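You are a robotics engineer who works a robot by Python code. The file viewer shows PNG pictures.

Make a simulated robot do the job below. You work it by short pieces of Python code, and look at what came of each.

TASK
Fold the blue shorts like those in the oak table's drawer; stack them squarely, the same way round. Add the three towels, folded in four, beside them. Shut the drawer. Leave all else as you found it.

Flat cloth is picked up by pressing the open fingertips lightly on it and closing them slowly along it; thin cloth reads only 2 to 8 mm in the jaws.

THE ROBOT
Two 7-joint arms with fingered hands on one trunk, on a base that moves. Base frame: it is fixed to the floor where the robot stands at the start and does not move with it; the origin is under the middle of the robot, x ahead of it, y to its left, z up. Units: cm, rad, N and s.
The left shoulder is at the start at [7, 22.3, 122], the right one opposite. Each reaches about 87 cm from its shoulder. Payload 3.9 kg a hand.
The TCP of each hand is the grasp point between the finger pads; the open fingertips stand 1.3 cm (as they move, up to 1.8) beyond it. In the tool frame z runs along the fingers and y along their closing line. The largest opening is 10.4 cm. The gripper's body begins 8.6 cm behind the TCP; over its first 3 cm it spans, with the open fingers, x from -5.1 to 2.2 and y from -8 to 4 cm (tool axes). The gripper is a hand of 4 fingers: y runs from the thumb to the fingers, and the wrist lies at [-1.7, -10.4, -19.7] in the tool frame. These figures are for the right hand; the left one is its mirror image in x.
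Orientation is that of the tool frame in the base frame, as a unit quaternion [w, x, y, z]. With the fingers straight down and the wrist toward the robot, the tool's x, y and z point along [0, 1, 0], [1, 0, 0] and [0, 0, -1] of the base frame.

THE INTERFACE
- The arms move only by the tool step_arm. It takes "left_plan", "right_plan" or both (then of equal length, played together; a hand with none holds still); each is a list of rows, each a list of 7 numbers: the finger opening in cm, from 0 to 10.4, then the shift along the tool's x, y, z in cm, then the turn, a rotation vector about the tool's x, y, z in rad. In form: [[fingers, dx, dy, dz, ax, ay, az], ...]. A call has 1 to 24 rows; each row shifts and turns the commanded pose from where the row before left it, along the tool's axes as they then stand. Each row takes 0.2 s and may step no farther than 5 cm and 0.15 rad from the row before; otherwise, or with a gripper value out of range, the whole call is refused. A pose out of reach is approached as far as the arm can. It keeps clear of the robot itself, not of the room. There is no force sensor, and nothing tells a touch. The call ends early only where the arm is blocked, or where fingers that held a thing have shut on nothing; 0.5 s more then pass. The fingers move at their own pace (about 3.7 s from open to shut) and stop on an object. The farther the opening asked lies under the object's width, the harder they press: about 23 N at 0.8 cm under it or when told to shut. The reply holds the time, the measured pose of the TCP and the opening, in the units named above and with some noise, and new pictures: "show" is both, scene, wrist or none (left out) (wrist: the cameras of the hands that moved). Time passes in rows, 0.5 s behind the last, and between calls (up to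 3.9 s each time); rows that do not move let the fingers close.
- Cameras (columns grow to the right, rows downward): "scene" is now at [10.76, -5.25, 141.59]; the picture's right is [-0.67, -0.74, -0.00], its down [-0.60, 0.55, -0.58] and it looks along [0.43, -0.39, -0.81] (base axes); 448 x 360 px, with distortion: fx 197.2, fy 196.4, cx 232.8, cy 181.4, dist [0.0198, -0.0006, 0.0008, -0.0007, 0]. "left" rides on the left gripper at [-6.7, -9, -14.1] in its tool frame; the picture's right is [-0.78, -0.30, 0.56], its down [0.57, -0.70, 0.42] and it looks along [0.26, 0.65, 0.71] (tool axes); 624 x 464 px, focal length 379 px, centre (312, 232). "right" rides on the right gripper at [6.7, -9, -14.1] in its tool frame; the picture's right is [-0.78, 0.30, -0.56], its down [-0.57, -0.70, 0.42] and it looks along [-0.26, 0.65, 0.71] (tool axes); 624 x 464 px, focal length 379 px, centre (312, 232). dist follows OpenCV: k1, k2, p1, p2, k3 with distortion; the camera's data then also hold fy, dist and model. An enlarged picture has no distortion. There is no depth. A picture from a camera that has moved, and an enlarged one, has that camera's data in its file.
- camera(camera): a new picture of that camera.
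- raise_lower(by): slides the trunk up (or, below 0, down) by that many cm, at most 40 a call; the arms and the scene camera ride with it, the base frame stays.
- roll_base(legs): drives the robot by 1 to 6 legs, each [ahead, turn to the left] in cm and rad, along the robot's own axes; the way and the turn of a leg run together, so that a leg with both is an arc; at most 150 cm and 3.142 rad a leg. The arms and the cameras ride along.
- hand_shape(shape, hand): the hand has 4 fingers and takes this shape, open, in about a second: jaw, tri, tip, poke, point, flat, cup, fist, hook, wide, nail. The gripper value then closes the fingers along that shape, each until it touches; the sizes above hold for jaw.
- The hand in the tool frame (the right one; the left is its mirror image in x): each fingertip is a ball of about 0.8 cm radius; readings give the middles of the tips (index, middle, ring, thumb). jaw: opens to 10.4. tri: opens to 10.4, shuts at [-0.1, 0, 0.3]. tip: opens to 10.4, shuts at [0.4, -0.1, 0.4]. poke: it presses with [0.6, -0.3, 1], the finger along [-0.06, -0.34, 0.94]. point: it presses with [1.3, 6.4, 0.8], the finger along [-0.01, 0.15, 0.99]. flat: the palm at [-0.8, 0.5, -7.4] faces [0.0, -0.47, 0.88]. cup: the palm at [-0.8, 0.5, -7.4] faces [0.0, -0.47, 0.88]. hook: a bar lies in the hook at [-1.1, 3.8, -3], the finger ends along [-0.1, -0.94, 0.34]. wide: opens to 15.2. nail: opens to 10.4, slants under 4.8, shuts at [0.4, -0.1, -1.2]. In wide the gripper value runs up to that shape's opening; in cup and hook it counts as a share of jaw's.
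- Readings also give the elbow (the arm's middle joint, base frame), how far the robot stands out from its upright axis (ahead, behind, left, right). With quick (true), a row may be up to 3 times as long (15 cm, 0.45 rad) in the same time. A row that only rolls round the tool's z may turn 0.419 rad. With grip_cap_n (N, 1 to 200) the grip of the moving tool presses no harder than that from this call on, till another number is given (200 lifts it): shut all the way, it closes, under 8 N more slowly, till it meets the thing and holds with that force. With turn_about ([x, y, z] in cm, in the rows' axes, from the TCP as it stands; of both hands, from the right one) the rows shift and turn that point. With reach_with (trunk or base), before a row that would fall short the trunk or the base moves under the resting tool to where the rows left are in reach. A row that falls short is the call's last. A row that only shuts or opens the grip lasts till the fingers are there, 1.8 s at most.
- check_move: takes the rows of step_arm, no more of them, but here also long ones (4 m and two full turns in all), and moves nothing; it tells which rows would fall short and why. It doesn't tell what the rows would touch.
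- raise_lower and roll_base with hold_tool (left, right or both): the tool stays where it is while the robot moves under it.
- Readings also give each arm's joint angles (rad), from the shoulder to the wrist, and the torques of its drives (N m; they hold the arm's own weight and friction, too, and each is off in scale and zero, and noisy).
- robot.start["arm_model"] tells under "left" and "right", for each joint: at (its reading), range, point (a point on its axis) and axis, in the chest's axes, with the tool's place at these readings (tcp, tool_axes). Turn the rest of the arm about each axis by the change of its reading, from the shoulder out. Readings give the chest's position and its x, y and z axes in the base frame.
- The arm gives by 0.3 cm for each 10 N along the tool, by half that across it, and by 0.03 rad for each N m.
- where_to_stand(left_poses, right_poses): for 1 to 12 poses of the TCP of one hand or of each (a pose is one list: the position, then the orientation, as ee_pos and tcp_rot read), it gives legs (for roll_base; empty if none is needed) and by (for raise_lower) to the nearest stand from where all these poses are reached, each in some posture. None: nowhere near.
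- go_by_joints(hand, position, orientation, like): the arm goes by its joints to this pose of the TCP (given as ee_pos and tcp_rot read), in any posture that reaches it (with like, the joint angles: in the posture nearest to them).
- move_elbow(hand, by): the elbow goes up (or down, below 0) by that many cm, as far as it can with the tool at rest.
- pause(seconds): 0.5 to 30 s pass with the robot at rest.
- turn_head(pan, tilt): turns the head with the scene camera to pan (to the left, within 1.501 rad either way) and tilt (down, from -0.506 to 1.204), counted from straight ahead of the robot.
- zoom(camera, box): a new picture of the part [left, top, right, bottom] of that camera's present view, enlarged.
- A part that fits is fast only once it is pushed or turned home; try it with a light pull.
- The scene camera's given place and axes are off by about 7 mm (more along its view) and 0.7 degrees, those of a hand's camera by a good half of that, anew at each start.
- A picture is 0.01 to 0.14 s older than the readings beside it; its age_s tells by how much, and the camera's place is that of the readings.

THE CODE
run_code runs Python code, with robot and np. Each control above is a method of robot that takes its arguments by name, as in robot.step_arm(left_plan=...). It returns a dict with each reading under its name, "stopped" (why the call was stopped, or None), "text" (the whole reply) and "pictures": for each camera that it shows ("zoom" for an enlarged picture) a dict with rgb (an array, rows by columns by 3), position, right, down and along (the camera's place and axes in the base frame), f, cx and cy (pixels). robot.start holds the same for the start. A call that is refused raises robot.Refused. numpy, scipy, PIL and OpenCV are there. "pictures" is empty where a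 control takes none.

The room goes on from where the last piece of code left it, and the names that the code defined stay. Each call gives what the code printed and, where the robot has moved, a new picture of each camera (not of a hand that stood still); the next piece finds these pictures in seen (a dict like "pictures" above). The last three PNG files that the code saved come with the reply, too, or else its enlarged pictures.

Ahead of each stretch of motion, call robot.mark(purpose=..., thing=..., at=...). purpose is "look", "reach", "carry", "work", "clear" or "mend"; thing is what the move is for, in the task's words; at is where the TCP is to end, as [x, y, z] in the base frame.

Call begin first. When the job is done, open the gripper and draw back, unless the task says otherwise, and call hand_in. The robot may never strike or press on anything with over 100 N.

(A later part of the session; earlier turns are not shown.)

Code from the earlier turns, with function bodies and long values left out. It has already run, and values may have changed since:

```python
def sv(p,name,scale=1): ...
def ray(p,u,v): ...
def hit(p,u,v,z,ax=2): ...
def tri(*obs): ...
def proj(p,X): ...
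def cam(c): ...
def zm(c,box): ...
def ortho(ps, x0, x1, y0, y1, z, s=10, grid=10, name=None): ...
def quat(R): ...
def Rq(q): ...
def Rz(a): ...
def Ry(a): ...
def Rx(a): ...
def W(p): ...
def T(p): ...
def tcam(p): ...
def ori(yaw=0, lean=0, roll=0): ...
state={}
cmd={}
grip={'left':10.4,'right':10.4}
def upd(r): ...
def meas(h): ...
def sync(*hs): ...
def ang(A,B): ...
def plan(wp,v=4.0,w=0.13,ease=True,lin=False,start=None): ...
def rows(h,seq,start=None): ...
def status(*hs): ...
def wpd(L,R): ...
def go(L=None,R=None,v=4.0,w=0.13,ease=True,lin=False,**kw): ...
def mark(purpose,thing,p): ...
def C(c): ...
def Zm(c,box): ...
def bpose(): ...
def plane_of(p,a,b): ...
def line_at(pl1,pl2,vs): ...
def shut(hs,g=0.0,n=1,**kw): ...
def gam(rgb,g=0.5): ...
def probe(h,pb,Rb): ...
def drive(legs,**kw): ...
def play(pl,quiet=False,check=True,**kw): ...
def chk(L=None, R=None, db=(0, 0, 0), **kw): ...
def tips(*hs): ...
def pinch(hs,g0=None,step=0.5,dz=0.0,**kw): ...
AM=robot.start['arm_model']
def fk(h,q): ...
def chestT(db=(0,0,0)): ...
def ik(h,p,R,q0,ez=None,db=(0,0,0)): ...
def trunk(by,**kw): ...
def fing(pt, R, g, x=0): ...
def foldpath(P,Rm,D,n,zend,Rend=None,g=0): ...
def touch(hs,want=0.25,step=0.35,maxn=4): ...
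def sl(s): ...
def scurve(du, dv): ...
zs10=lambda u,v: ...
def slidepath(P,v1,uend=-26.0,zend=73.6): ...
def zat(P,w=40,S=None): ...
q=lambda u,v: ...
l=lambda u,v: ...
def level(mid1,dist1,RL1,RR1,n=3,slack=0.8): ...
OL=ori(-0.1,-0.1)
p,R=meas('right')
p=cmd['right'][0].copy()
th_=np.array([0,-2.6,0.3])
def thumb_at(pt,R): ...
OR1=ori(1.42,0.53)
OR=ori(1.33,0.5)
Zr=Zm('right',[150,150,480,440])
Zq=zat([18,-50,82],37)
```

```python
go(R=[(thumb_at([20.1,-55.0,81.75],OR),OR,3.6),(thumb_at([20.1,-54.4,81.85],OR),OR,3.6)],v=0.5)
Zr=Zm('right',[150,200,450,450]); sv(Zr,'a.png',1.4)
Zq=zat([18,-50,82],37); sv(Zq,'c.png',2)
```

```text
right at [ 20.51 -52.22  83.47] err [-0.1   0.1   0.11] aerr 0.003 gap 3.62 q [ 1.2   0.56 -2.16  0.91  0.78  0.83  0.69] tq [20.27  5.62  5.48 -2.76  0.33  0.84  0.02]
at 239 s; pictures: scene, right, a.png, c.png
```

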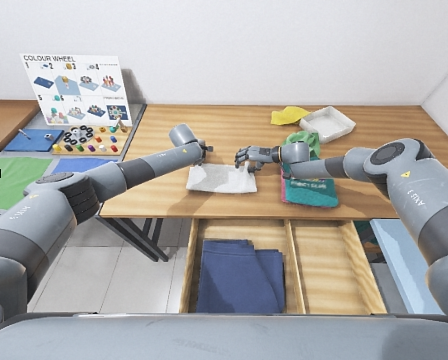

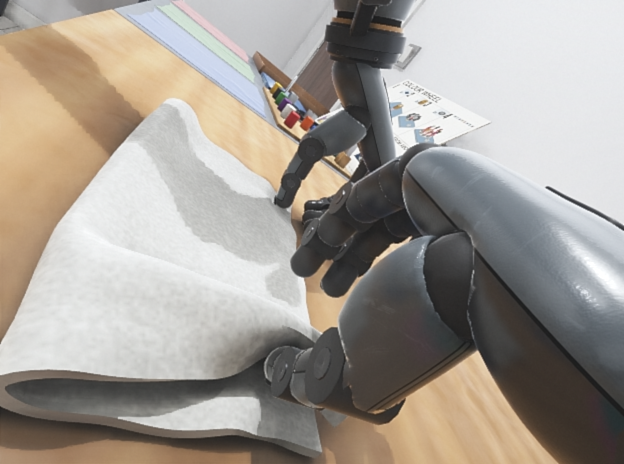

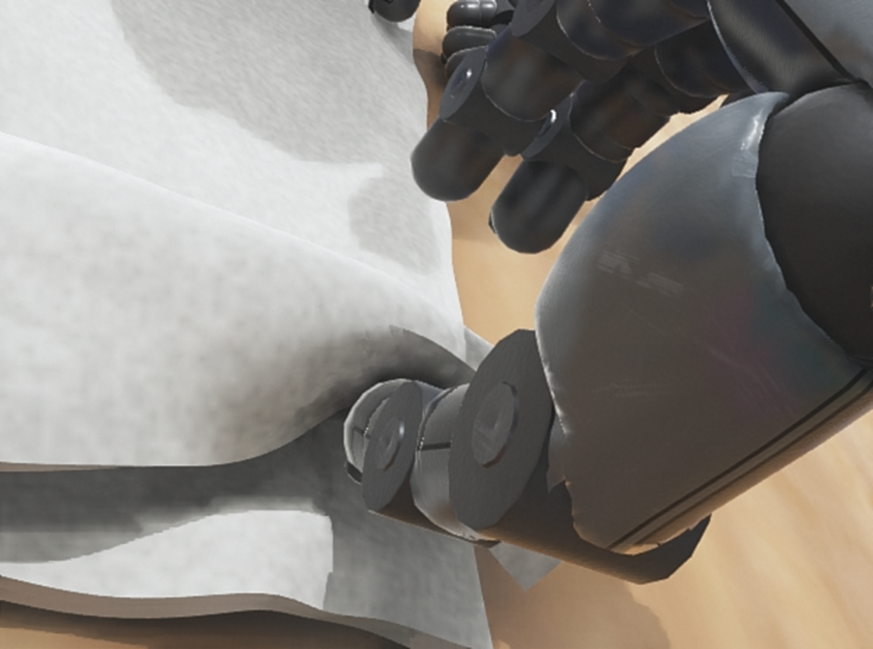

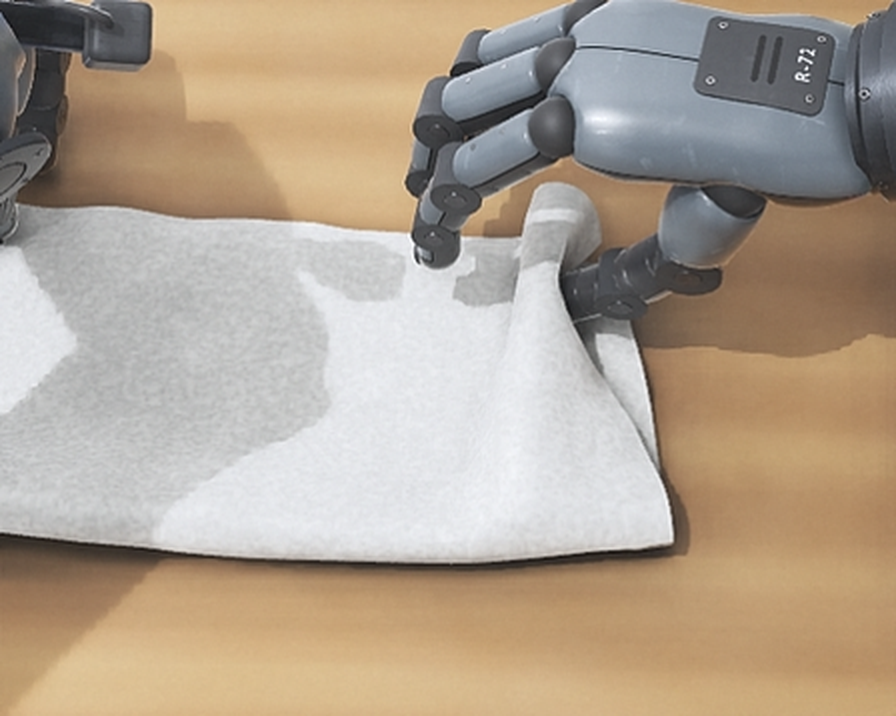

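```python
p=cmd['right'][0].copy()
play({'left':[(cmd['left'][0],OL,0)]*4,'right':[(p+[0,-0.15*i,-0.2*i],OR,0) for i in (1,2,3,4)]})
shut(['left','right'])
ORa=Ry(-0.45)@ori(1.25,0.35)
L_=[([24.8,-32.6,84.5],ori(-0.1,0),0),([17,-31.6,90.5],ori(-0.1,0.2),0),([9.8,-31.2,92.7],ori(-0.1,0.35),0)]
R_=[([19.3,-53.4,85],ori(1.3,0.45),0),([14,-53.7,89],Ry(-0.25)@ori(1.25,0.4),0),([9.3,-53.8,90.3],ORa,0)]
go(L=L_,R=R_,v=1.5)
S15=C('scene'); Zq=zat([16,-42,83],45,S15); sv(Zq,'b.png',2); ortho([S15,Zq],0,40,-65,-20,80.5,s=20,grid=5,name='a.png');
```

```text
left at [ 26.31 -33.46  81.75] err [-0.19 -0.06  0.25] aerr 0.003 gap 0.0 q [ 0.91  0.58 -1.23  1.13  0.73 -0.8   0.87] tq [17.65  4.44  5.74  2.16 -0.91  0.08  0.02]
right at [ 20.61 -52.83  82.66] err [0.   0.09 0.1 ] aerr 0.004 gap 0.3 q [ 1.18  0.54 -2.17  0.85  0.78  0.86  0.7 ] tq [19.28  4.85  4.91 -3.31  0.48  0.99  0.1 ]
left at [ 26.32 -33.44  81.69] err [-0.18 -0.04  0.19] aerr 0.003 gap 0.0 q [ 0.91  0.58 -1.23  1.13  0.73 -0.8   0.87] tq [17.62  4.73  6.13  2.5  -0.9   0.2   0.01]
right at [ 20.63 -52.81  82.64] err [0.02 0.12 0.08] aerr 0.003 gap 0.0 q [ 1.18  0.54 -2.17  0.85  0.78  0.86  0.7 ] tq [19.49  5.26  5.29 -3.02  0.41  0.95  0.05]
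left at [  9.63 -31.25  92.84] err [-0.17 -0.05  0.14] aerr 0.007 gap 0.0 q [ 0.34  1.14 -1.04  2.15 -0.23 -0.93  1.5 ] tq [10.33  5.41  6.48  5.3  -1.13  0.13 -0.03]
right at [  9.27 -53.78  90.37] err [-0.03  0.02  0.07] aerr 0.007 gap 0.0 q [ 0.48  1.09 -1.14  1.99  0.65 -0.03 -0.21] tq [11.49  5.8   8.66  4.8  -0.86  1.22  0.08]
at 245 s; pictures: scene, right, left, b.png, a.png
```

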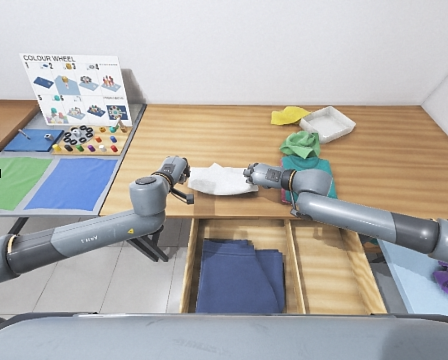

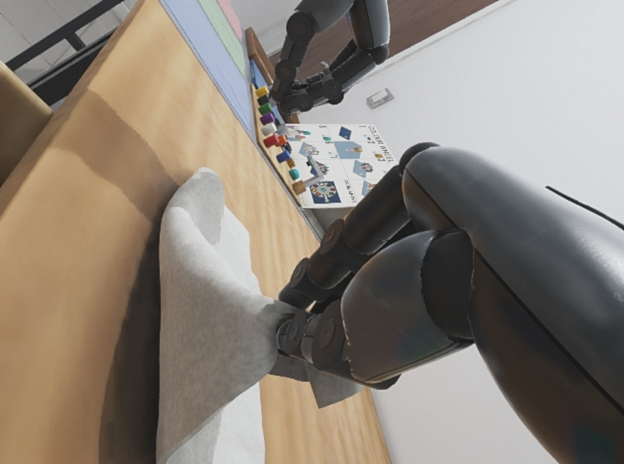

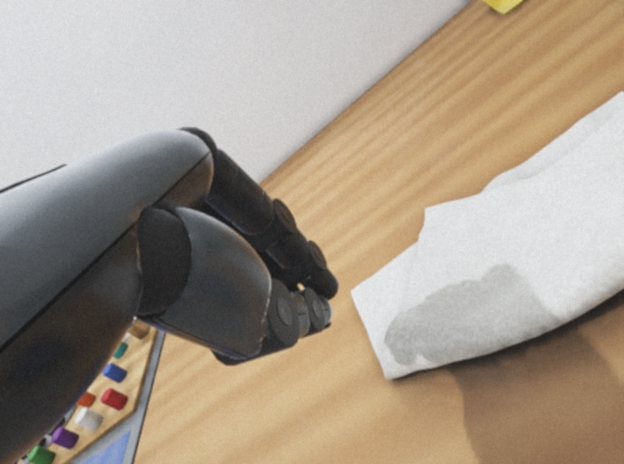

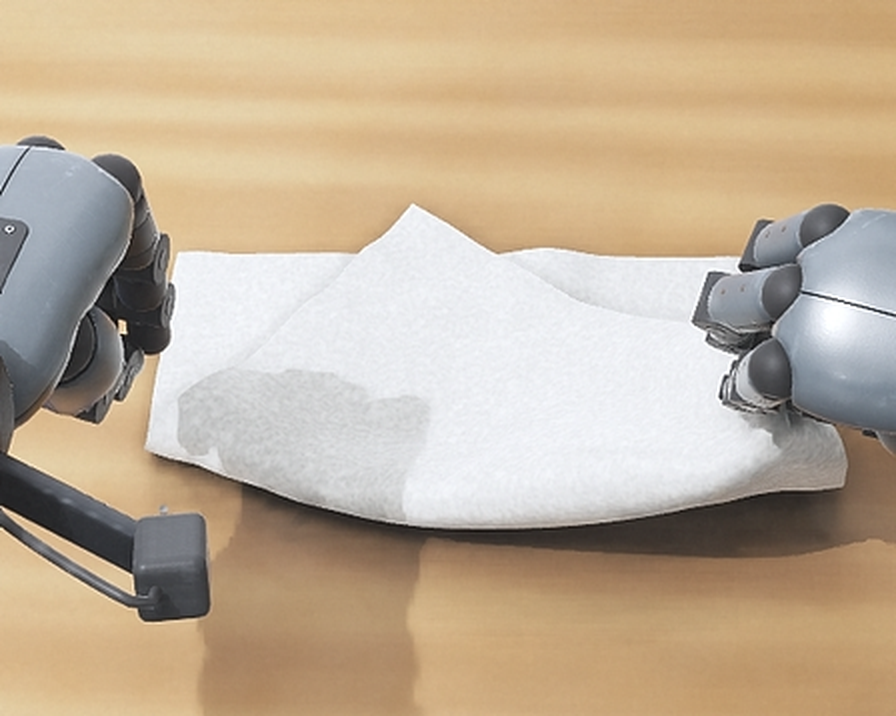

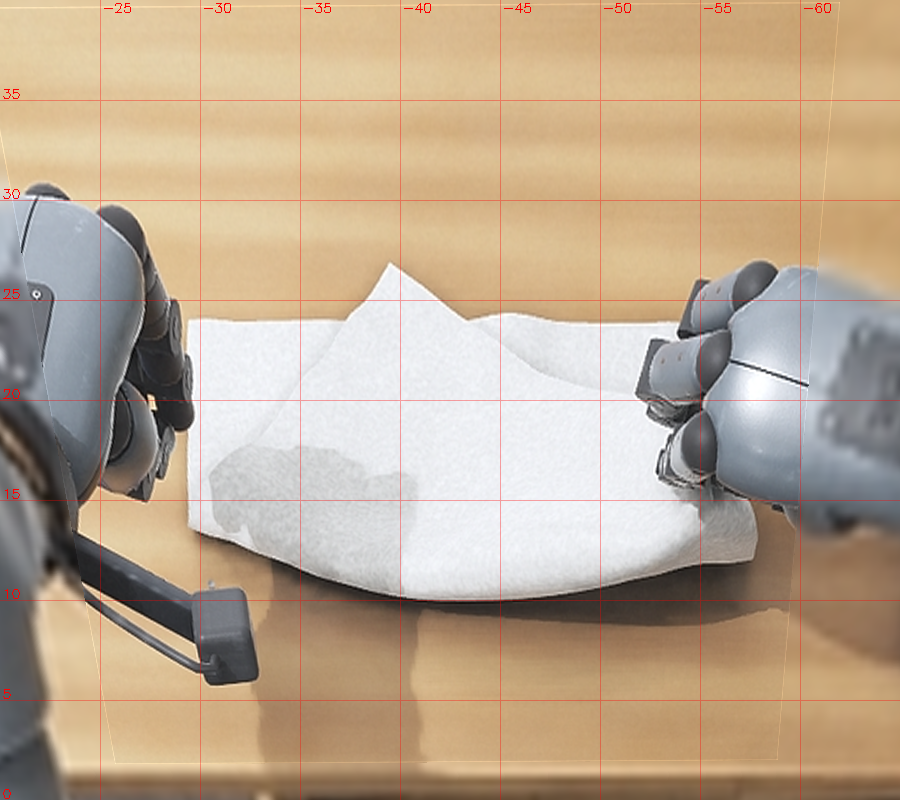

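```python
Lc=C('left'); print(tri((Lc,425,207),(Zq,413/2,204/2)))
OL=ori(-0.1,0.01); PL=np.array([26.4,-40.0,81.35])
go(L=[([20,-36,89],ori(-0.1,0.1),2.4),(PL+[-0.3,0,3.5],OL,2.4),(PL,OL,2.4)],v=[3,3,1.2]); touch('left')
Zl=Zm('left',[200,190,440,420]); sv(Zl,'b.png',1.2)
```

```text
(array([ 25.39, -39.62,  82.27]), [0.16, 0.16])
left at [ 26.23 -40.05  81.79] err [-0.17 -0.05  0.44] aerr 0.007 gap 2.35 q [ 0.88  0.47 -1.23  1.13  0.46 -0.79  1.08] tq [15.32  3.04  4.9   2.75 -0.42  0.15 -0.05]
left at [ 26.23 -40.05  81.79] err [-0.17 -0.05  0.44] aerr 0.007 gap 2.35 q [ 0.88  0.47 -1.23  1.13  0.46 -0.79  1.08] tq [15.32  3.04  4.9   2.75 -0.42  0.15 -0.05]
left tips z [81.38 81.43 81.79 81.42] tool [[-0.96, 2.04, 0.43], [1.09, 1.97, 0.39], [3.15, 1.95, 0.04], [0.16, -2.11, 0.34]]
at 248 s; pictures: scene, left, b.png
```

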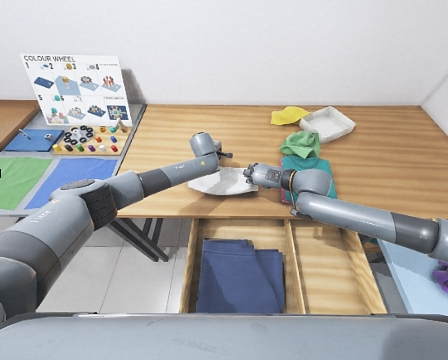

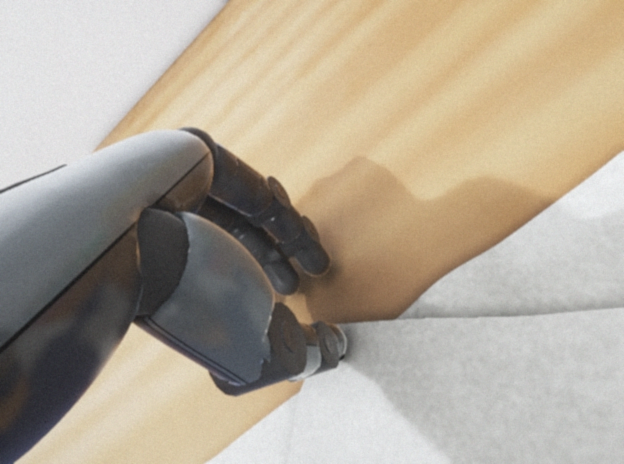

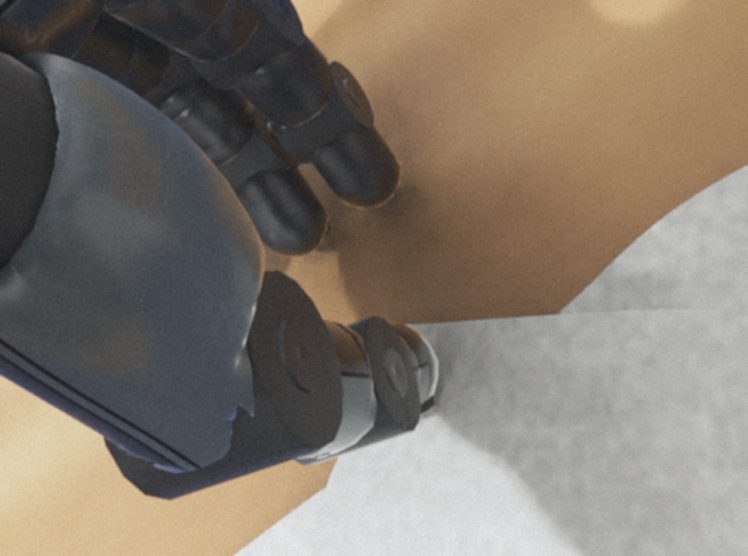

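```python
Lc=C('left'); ortho([Lc,Zl],18,32,-48,-32,80.7,s=50,grid=1,name='a.png');
p,R=meas('left'); print([p+R@t for t in state['left_fingertips']])
Rc=C('right'); sv(Zm('right',[150,100,400,300]),'b.png',1.5)
```

```text
[array([ 28.17, -41.21,  81.38]), array([ 28.3 , -39.16,  81.43]), array([ 28.48, -37.11,  81.79]), array([ 24.15, -39.69,  81.42])]
at 248 s; pictures: a.png, b.png
```

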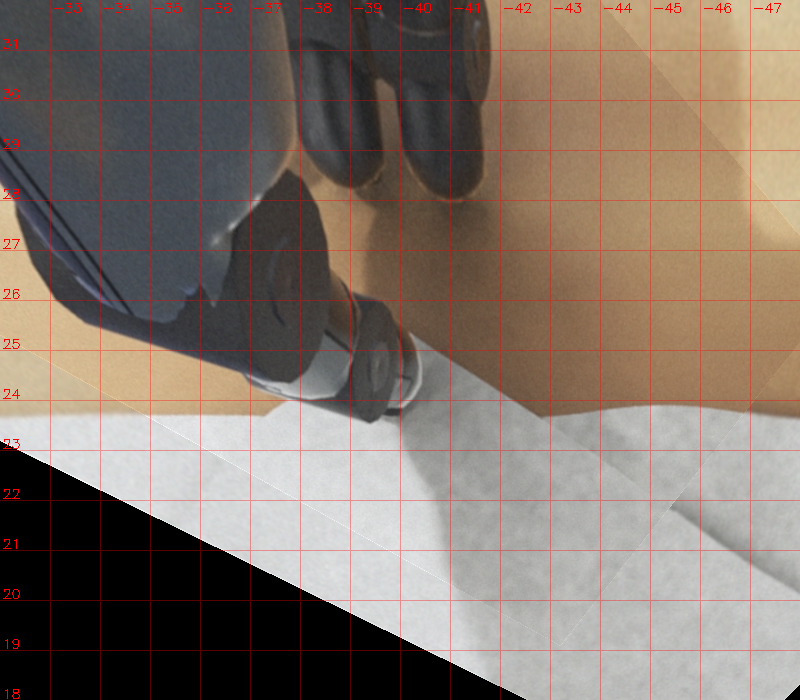

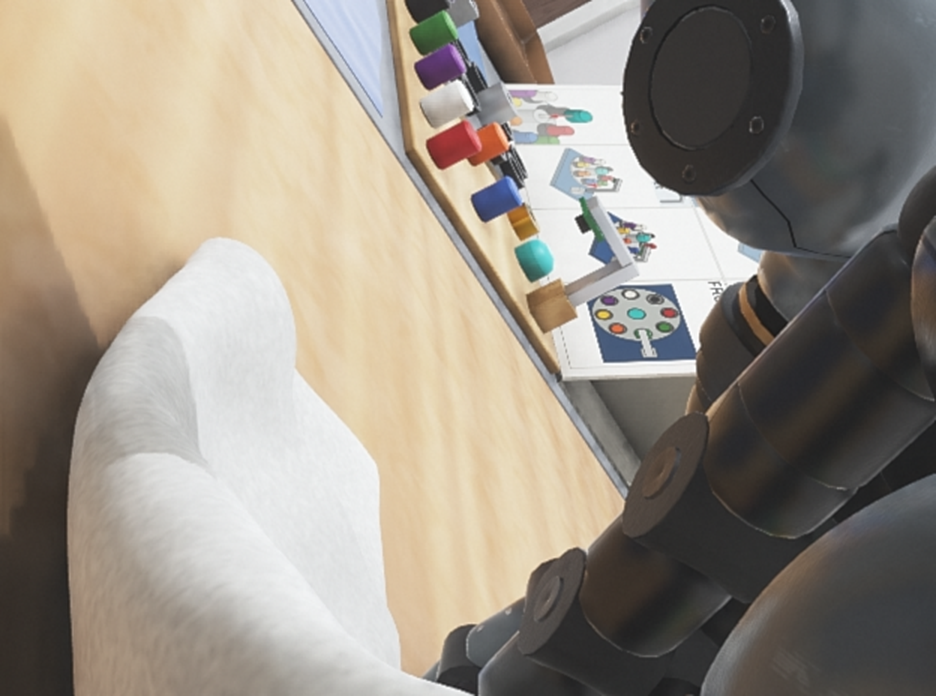

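```python
OL=ori(-0.1,-0.035)
go(L=[(cmd['left'][0],OL,2.4)],R=[(cmd['right'][0]+[1.5,0.7,-0.8],cmd['right'][1],0)],quiet=True)
pinch('left')
go(L=[(cmd['left'][0]+[-2,0.7,4],ori(0,0),0)],v=1.2)
Zl=Zm('left',[200,190,500,440]); sv(Zl,'b.png',1.2); Zq=zat([20,-42,83],40); sv(Zq,'a.png',2)
```

```text
left at [ 26.18 -40.09  81.7 ] err [-0.22 -0.09  0.35] aerr 0.006 gap 0.0 q [ 0.9   0.46 -1.23  1.1   0.54 -0.81  1.02] tq [16.08  3.37  5.53  2.24 -0.95  0.25  0.01]
left at [ 24.25 -39.33  85.45] err [-0.15 -0.03  0.1 ] aerr 0.005 gap 0.0 q [ 0.86  0.57 -1.2   1.35  0.43 -0.98  1.2 ] tq [18.26  2.92  7.71  3.56 -1.15  0.27 -0.02]
at 253 s; pictures: scene, right, left, b.png, a.png
```

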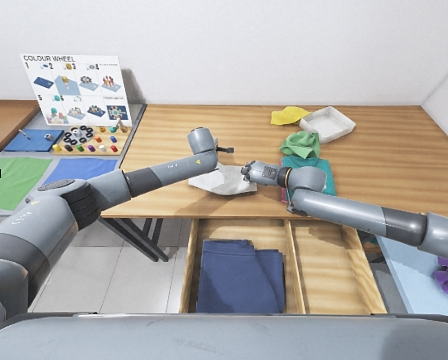

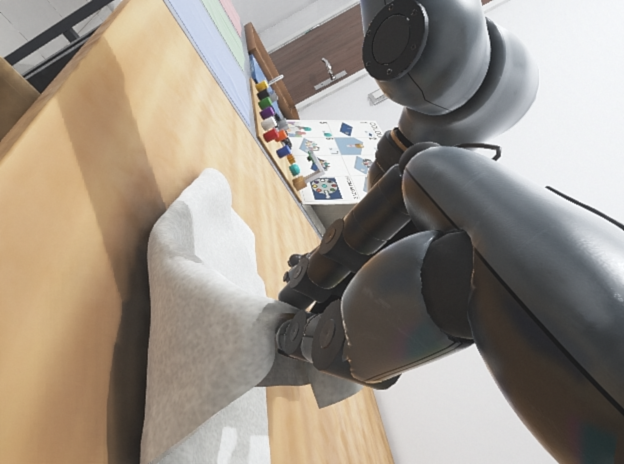

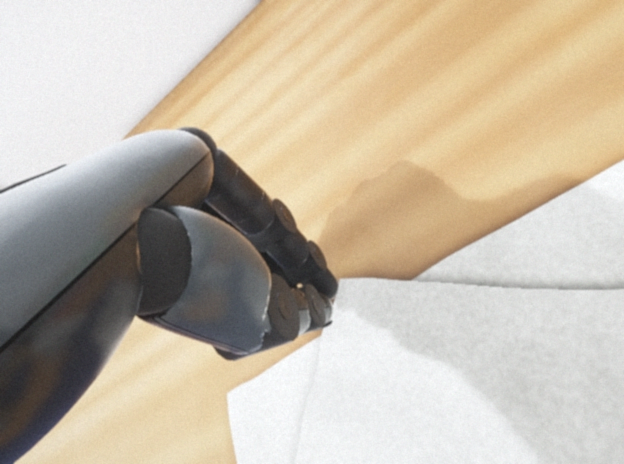

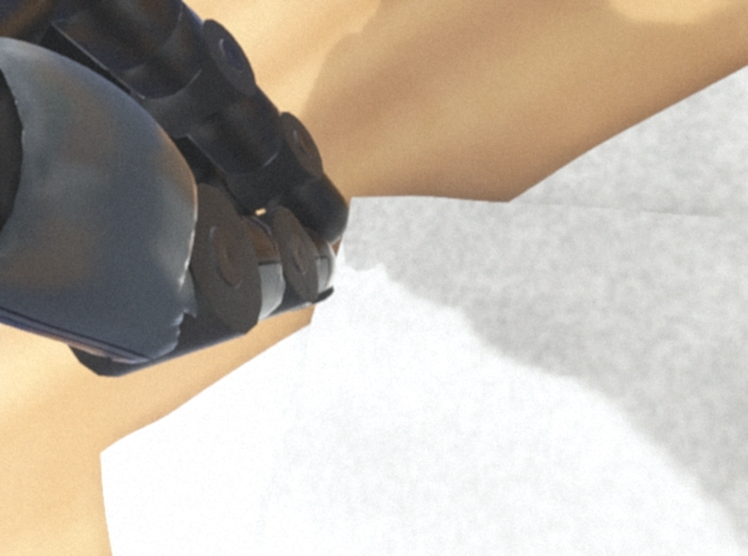

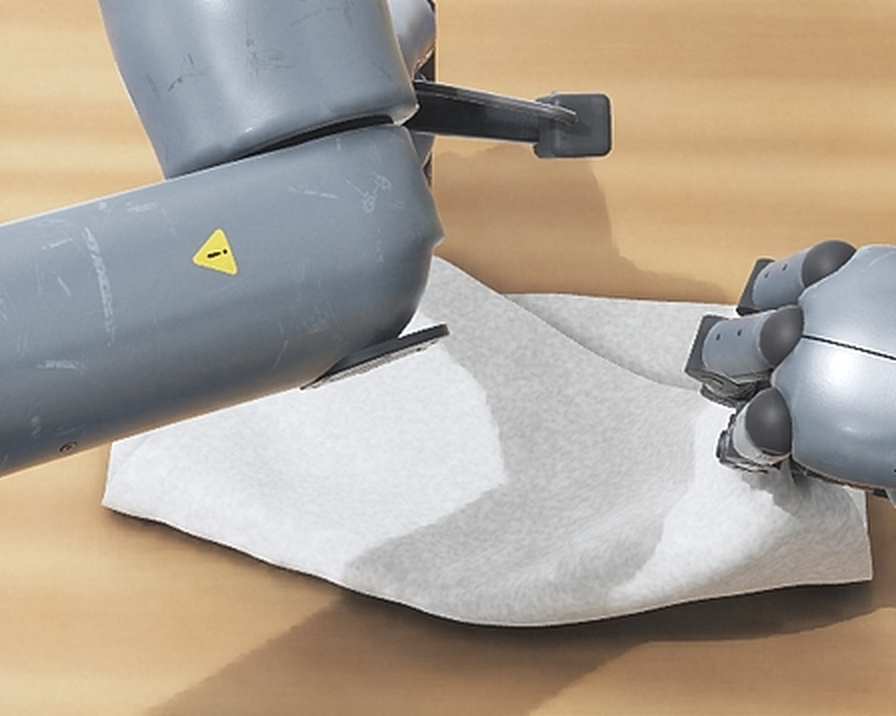

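```python
Lc=C('left')
pl1=plane_of(Zq,(440/2,257/2),(505/2,296/2))
for px in ((351,197),(420,196),(505,202)):
    o,d=ray(Zl,px[0]/1.2,px[1]/1.2); t=(pl1[1]-pl1[0]@o)/(pl1[0]@d); print(o+t*d, hit(Zl,px[0]/1.2,px[1]/1.2,80.7))
ortho([Lc,Zl],16,32,-50,-28,80.7,s=40,grid=1,name='a.png');
```

```text
[ 26.82 -39.95  82.12] [ 27.78 -39.45  80.7 ]
[ 25.98 -41.47  81.73] [ 26.6  -41.21  80.7 ]
[ 24.53 -43.23  81.87] [ 25.16 -43.04  80.7 ]
at 253 s; pictures: a.png
```

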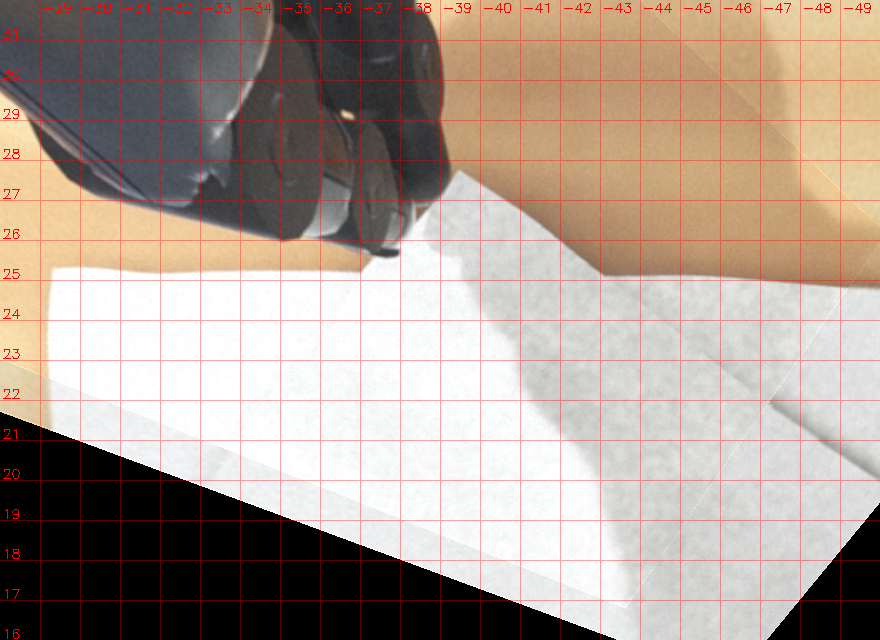

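```python
mark('mend','white towel',[24,-52,118])
OLs=ori(0.2,0.0,-1.25)
L_=[([22,-33,92],ori(0,0.05,-0.4),3),([20,-30,96],ori(0.1,0,-0.9),3),([19,-33,98],OLs,3)]
R_=[([13,-53,95],ori(1.0,0.35),0),([18,-52,107],ori(0.6,0.45),0),([24,-52,118],ori(0.3,0.55),0)]
chk(L=L_,R=R_); go(L=L_,R=R_,v=3)
S14=C('scene'); Zq=zat([24,-50,99],55,S14); sv(Zq,'b.png',2); Lc=C('left'); sv(Lc,'a.png',1.5)
```

```text
13 rows; ['every row is in reach']
left at [ 18.83 -33.06  98.08] err [-0.17 -0.06  0.08] aerr 0.003 gap 2.75 q [ 0.36  1.06 -0.78  1.82  1.29 -0.03  1.1 ] tq [13.25  7.89  8.11  4.55 -0.79  1.19 -0.06]
right at [ 23.95 -52.   118.1 ] err [-0.05 -0.    0.1 ] aerr 0.005 gap 0.0 q [ 0.8   0.68 -0.69  1.95  0.26 -1.09  0.87] tq [17.28  3.35  8.69  4.   -1.23  0.95  0.04]
at 258 s; pictures: scene, right, left, b.png, a.png
```

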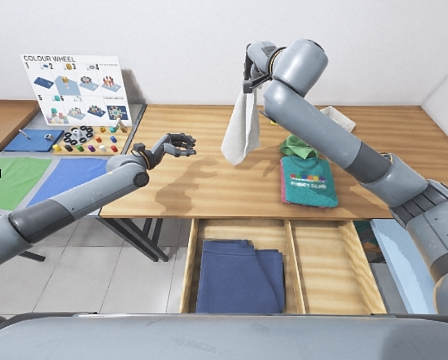

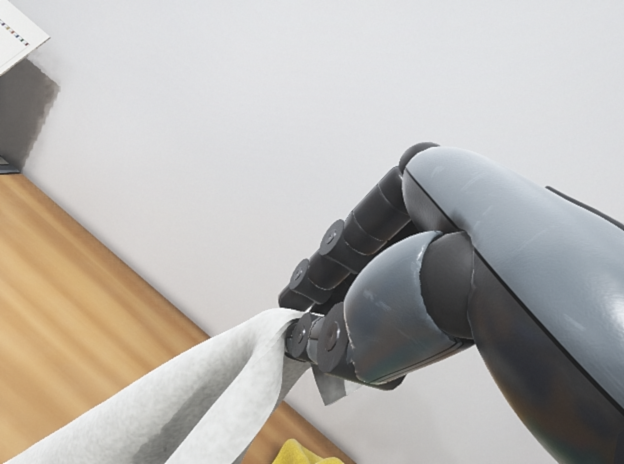

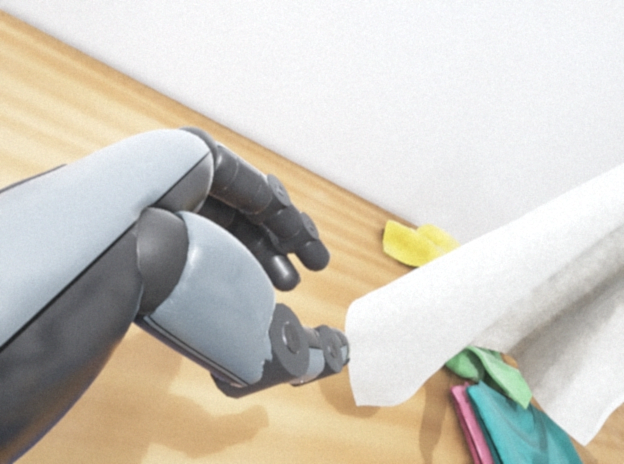

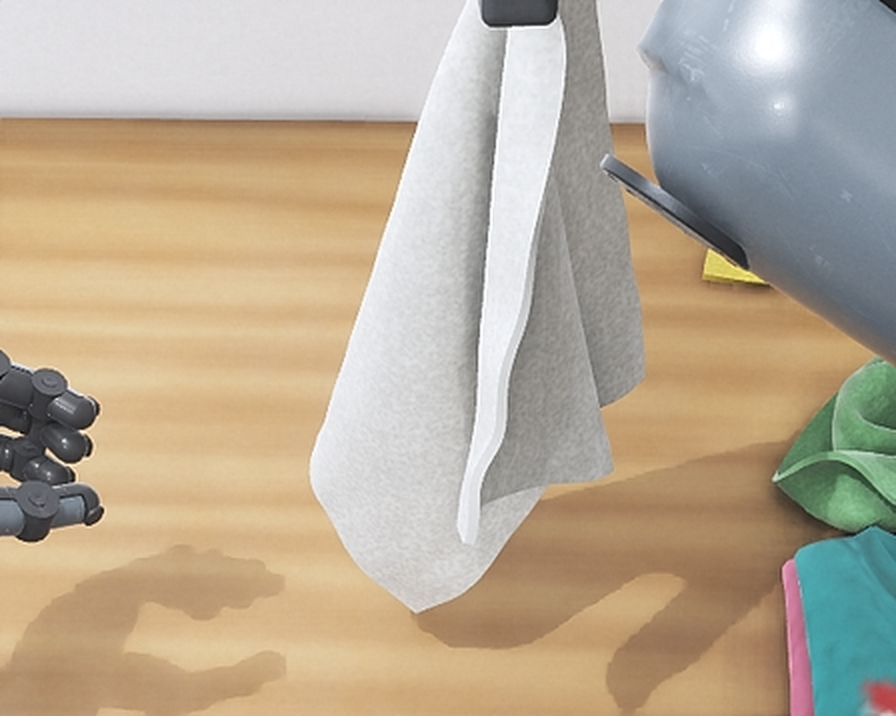

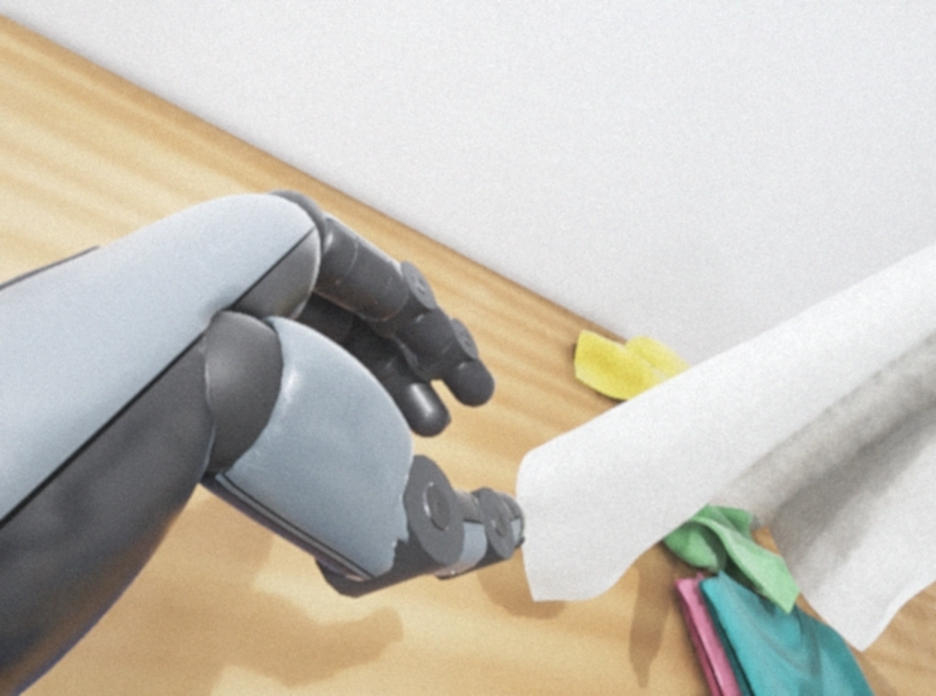

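```python
status()
print(tri((Zq,468/2,543/2),(Lc,864/1.5,649/1.5)))
print(tri((Zq,416/2,612/2),(Lc,533/1.5,600/1.5)))
sv(Zq,'a.png',2); sv(Lc,'b.png',1.5)
```

```text
left at [ 18.83 -33.06  98.08] err [-0.17 -0.06  0.08] aerr 0.003 gap 2.75 q [ 0.36  1.06 -0.78  1.82  1.29 -0.03  1.1 ] tq [13.25  7.89  8.11  4.55 -0.79  1.19 -0.06]
right at [ 23.95 -52.   118.1 ] err [-0.05 -0.    0.1 ] aerr 0.005 gap 0.0 q [ 0.8   0.68 -0.69  1.95  0.26 -1.09  0.87] tq [17.28  3.35  8.69  4.   -1.23  0.95  0.04]
(array([ 14.39, -50.53,  98.56]), [0.45, 0.45])
(array([ 23.51, -48.6 ,  83.3 ]), [0.38, 0.38])
at 258 s; pictures: a.png, b.png
```

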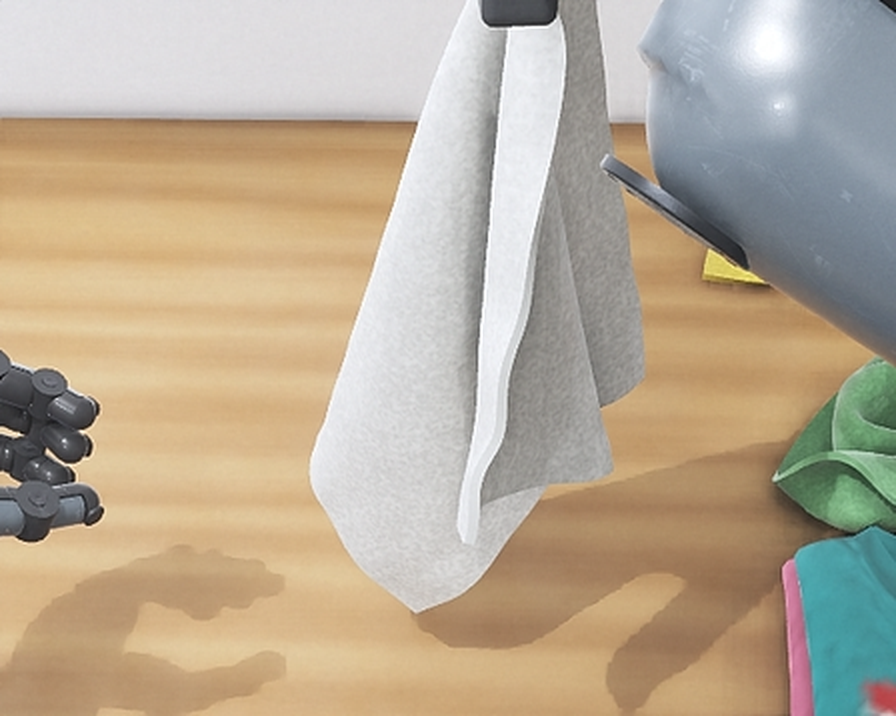

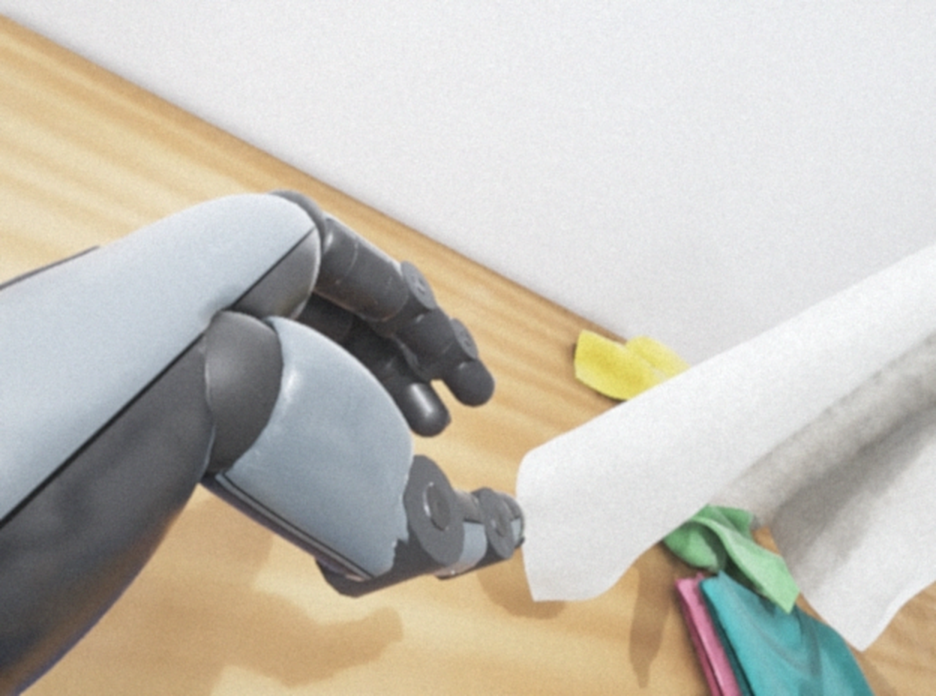

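```python
S=C('scene'); sv(S,'a.png',2)
Rc=C('right'); sv(Rc,'b.png',1.5)
Lz=Zm('left',[400,150,624,464]); sv(Lz,'c.png',1.5)
print(cmd, grip)
```

```text
{'left': (array([ 19., -33.,  98.]), array([[-0.06,  0.98,  0.19],
       [ 0.31,  0.2 , -0.93],
       [-0.95,  0.  , -0.32]])), 'right': (array([ 24., -52., 118.]), array([[-0.3 ,  0.81,  0.5 ],
       [ 0.96,  0.25,  0.15],
       [ 0.  ,  0.52, -0.85]]))} {'left': 3, 'right': 0}
at 262 s; pictures: a.png, b.png, c.png
```

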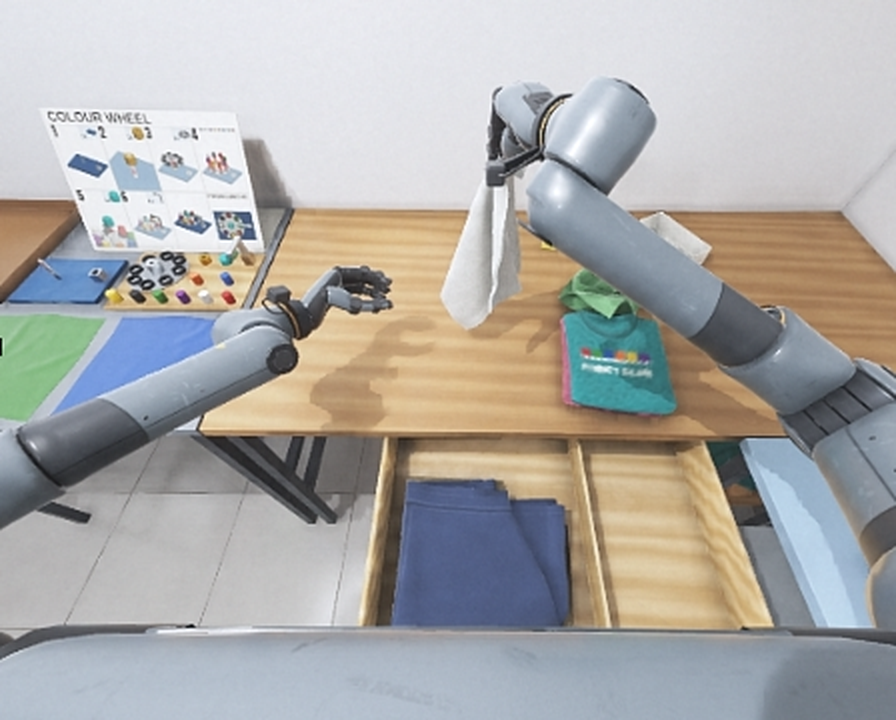

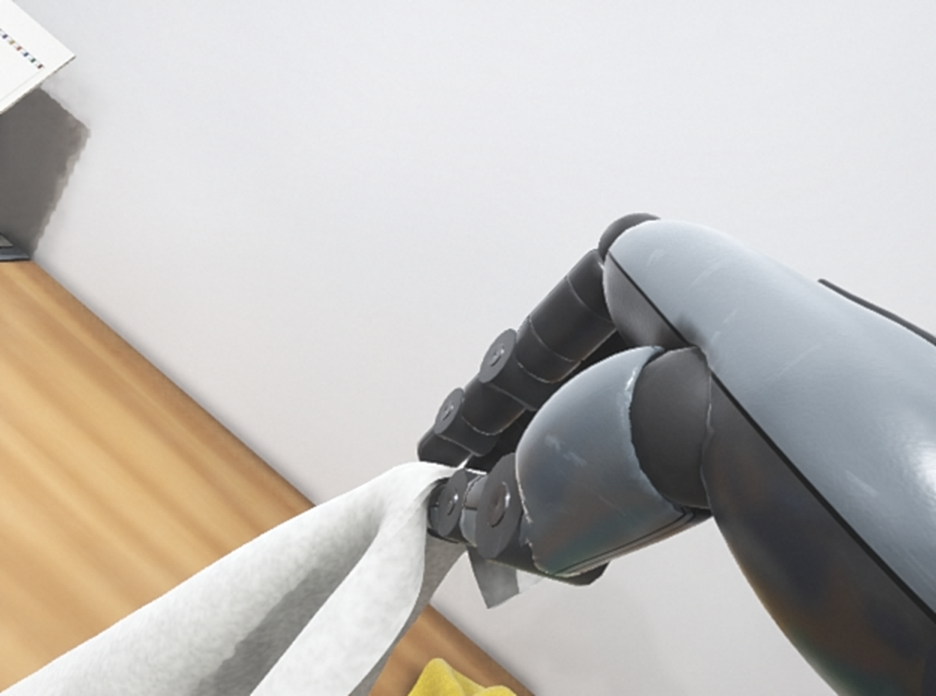

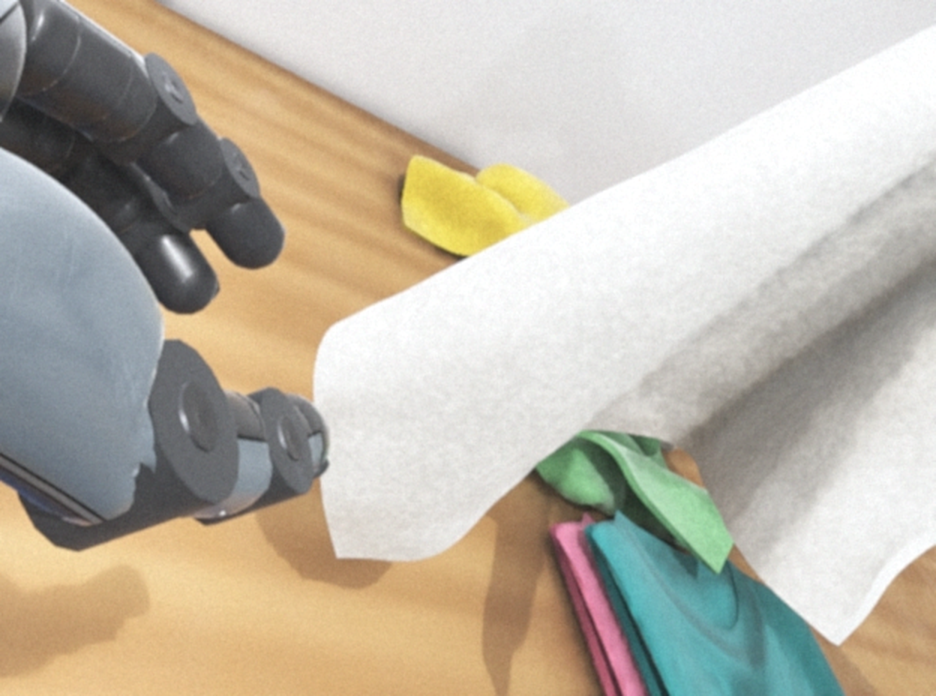

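```python
for (x,y) in [(864,649),(895,600),(934,582),(820,603),(775,548),(757,520)]:
    print((x,y), hit(Lc,x/1.5,y/1.5,-50.7,1))
```

```text
(864, 649) [ 14.76 -50.7   98.82]
(895, 600) [ 15.73 -50.7  100.89]
(934, 582) [ 15.67 -50.7  102.44]
(820, 603) [ 16.86 -50.7   98.29]
(775, 548) [ 19.68 -50.7   97.84]
(757, 520) [ 21.21 -50.7   97.8 ]
at 262 s; pictures: none, as the robot has not moved
```

```python
for yw in [1.5,1.3,1.1,0.9]:
    Rg=ori(yw,0,-1.25); G=np.array([17.3,-50.7,100.3])
    pre=G-Rg[:,2]*7
    print(yw,pre.round(1)); chk(L=[(pre,Rg,3.5),(G,Rg,3.5)])
```

```text
1.5 [ 10.7 -50.2 102.5]
13 rows; ['every row is in reach']
1.3 [ 10.9 -48.9 102.5]
12 rows; ['every row is in reach']
1.1 [ 11.4 -47.7 102.5]
10 rows; ['every row is in reach']
0.9 [ 12.1 -46.6 102.5]
9 rows; ['every row is in reach']
at 262 s; pictures: scene
```

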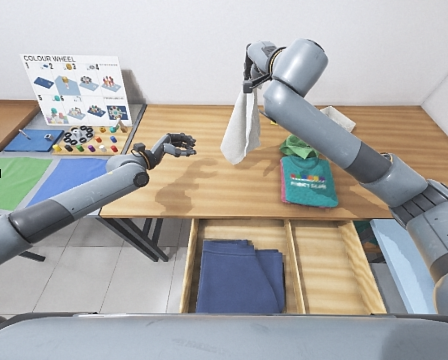

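```python
Rg=ori(1.3,0,-1.25); G=np.array([17.3,-50.7,100.3]); pre=G-Rg[:,2]*7
q0=np.array([0.36,1.06,-0.78,1.82,1.29,-0.03,1.1]); print(ik('left',G,Rg,q0)); print(AM['left']['range'])
mark('reach','white towel corner',G)
go(L=[((12,-42,101),ori(0.85,0,-1.25),3.5),(pre,Rg,3.5)])
Lc=C('left'); sv(Lc,'b.png',1.5); Zq=zat(np.array([16,-50,100]),30); sv(Zq,'a.png',2)
```

```text
(array([ 0.28, -0.03, -0.7 ,  1.76,  2.11,  1.36, -0.68]), 0.0004914308112662811, array([-26.27, -28.87,  99.78]))
[[-1.15192, 2.96706], [-0.40143, 2.56563], [-2.56563, 2.56563], [0.03491, 2.51327], [-2.86234, 2.86234], [-2.00713, 2.00713], [-3.00197, 3.00197]]
left at [ 10.7  -49.03 102.58] err [-0.19 -0.11  0.07] aerr 0.008 gap 3.16 q [ 0.12  0.01 -0.93  1.68 -1.19 -1.43  2.72] tq [ 7.76 -6.14  0.81  8.56 -1.33  0.32 -0.09]
at 267 s; pictures: scene, left, b.png, a.png
```

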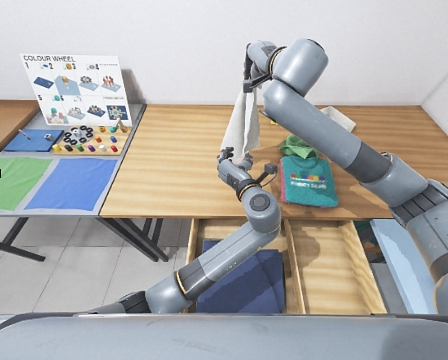

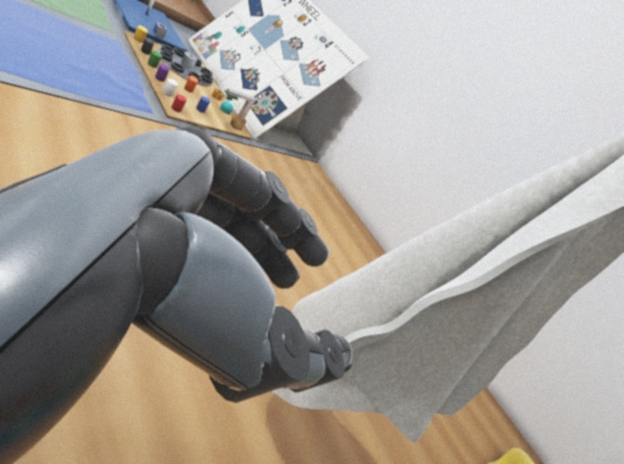

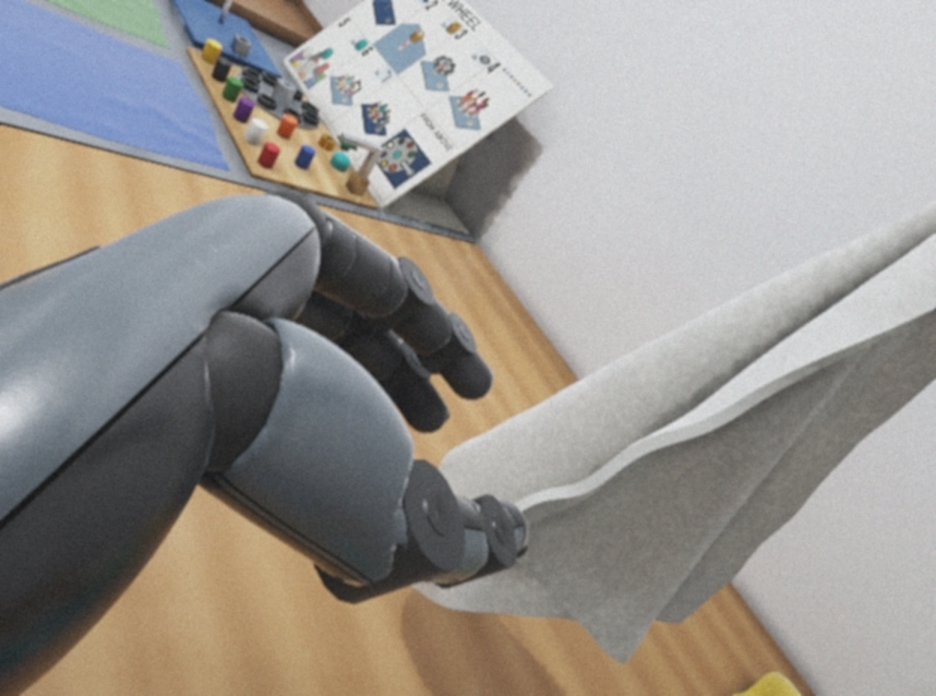

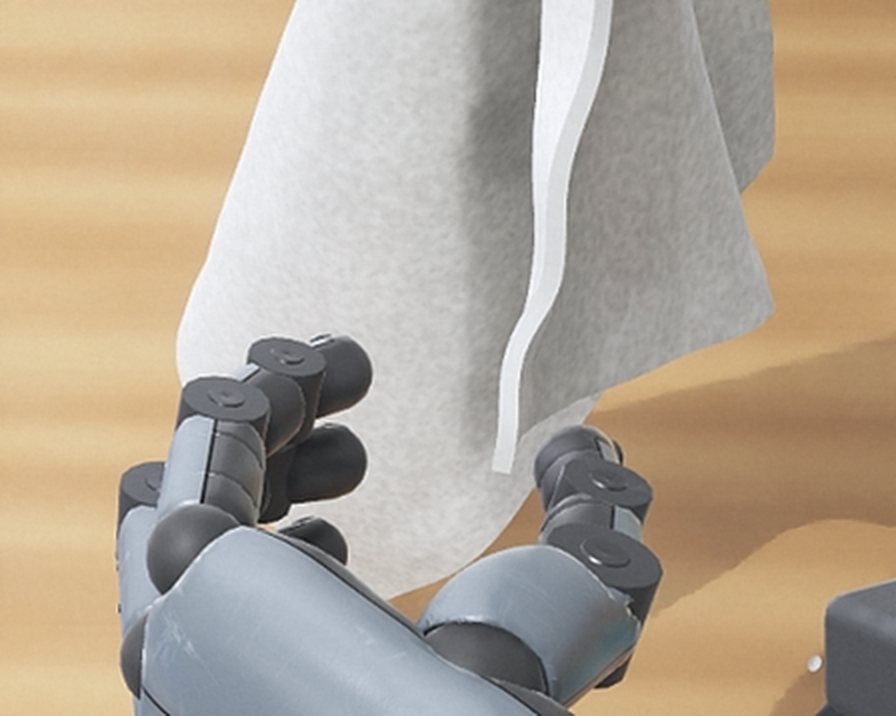

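```python
Lold=None
P1=tri((Zq,548/2,290/2),(Lc,618/1.5,462/1.5)); print(P1)
P2=tri((Zq,515/2,365/2),(Lc,575/1.5,488/1.5)); print(P2)
P3=tri((Zq,773/2,318/2),(Lc,622/1.5,661/1.5)); print(P3)
Cn=np.array([14.4,-50.5,98.6]); print('corner proj', np.array(proj(Zq,Cn))*2, np.array(proj(Lc,Cn))*1.5)
for P in [Cn,P1[0],P2[0],P3[0]]: print((Rg.T@(P-G)).round(1))
print(cmd['left'][0])
```

```text
(array([ 12.56, -51.51, 105.63]), [0.03, 0.03])
(array([ 12.58, -51.09, 103.74]), [0.24, 0.24])
(array([ 20.63, -56.94,  96.52]), [0.75, 0.75])
corner proj [484.08 464.72] [496.66 542.9 ]
[ 2.5 -0.6 -2.2]
[-3.7 -2.  -5.8]
[-1.9 -1.6 -5.3]
[ 2.  -5.1  5.8]
[ 10.9  -48.92 102.51]
at 267 s; pictures: none, as the robot has not moved
```

```python
for (x,y,u) in [(502,470,14.4),(515,365,15.6),(548,290,15.7),(560,160,16.5)]:
    P=hit(Zq,x/2,y/2,u,0); print(P, (np.array(proj(Lc,P))*1.5).round(), (Rg.T@(P-G)).round(1))
print(Zq['position'] if 'position' in Zq else Zq.keys())
```

```text
[ 14.4  -50.9   98.43] [500. 555.] [ 2.6 -1.  -2. ]
[ 15.6  -51.13 100.48] [555. 525.] [ 0.3 -0.9 -1.5]
[ 15.7  -51.74 102.61] [605. 507.] [-1.8 -1.4 -1.9]
[ 16.5  -51.86 105.49] [676. 459.] [-4.8 -1.3 -2.1]
[-30.45 -47.94 146.48]
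at 267 s; pictures: none, as the robot has not moved
```

```python
G2=G+Rg@np.array([0,-0.4,0.2])
go(L=[(G2,Rg,3.5)],v=3.0)
Lc=C('left'); sv(Lc,'b.png',1.5); Zq=zat(G2,25); sv(Zq,'a.png',2)
```

```text
left at [ 17.23 -51.18 100.27] err [-0.15 -0.04  0.03] aerr 0.004 gap 3.16 q [ 0.35 -0.02 -0.9   1.4  -1.05 -1.41  2.86] tq [10.86 -5.45  2.    8.3  -1.33  0.2  -0.1 ]
at 270 s; pictures: scene, left, b.png, a.png
```

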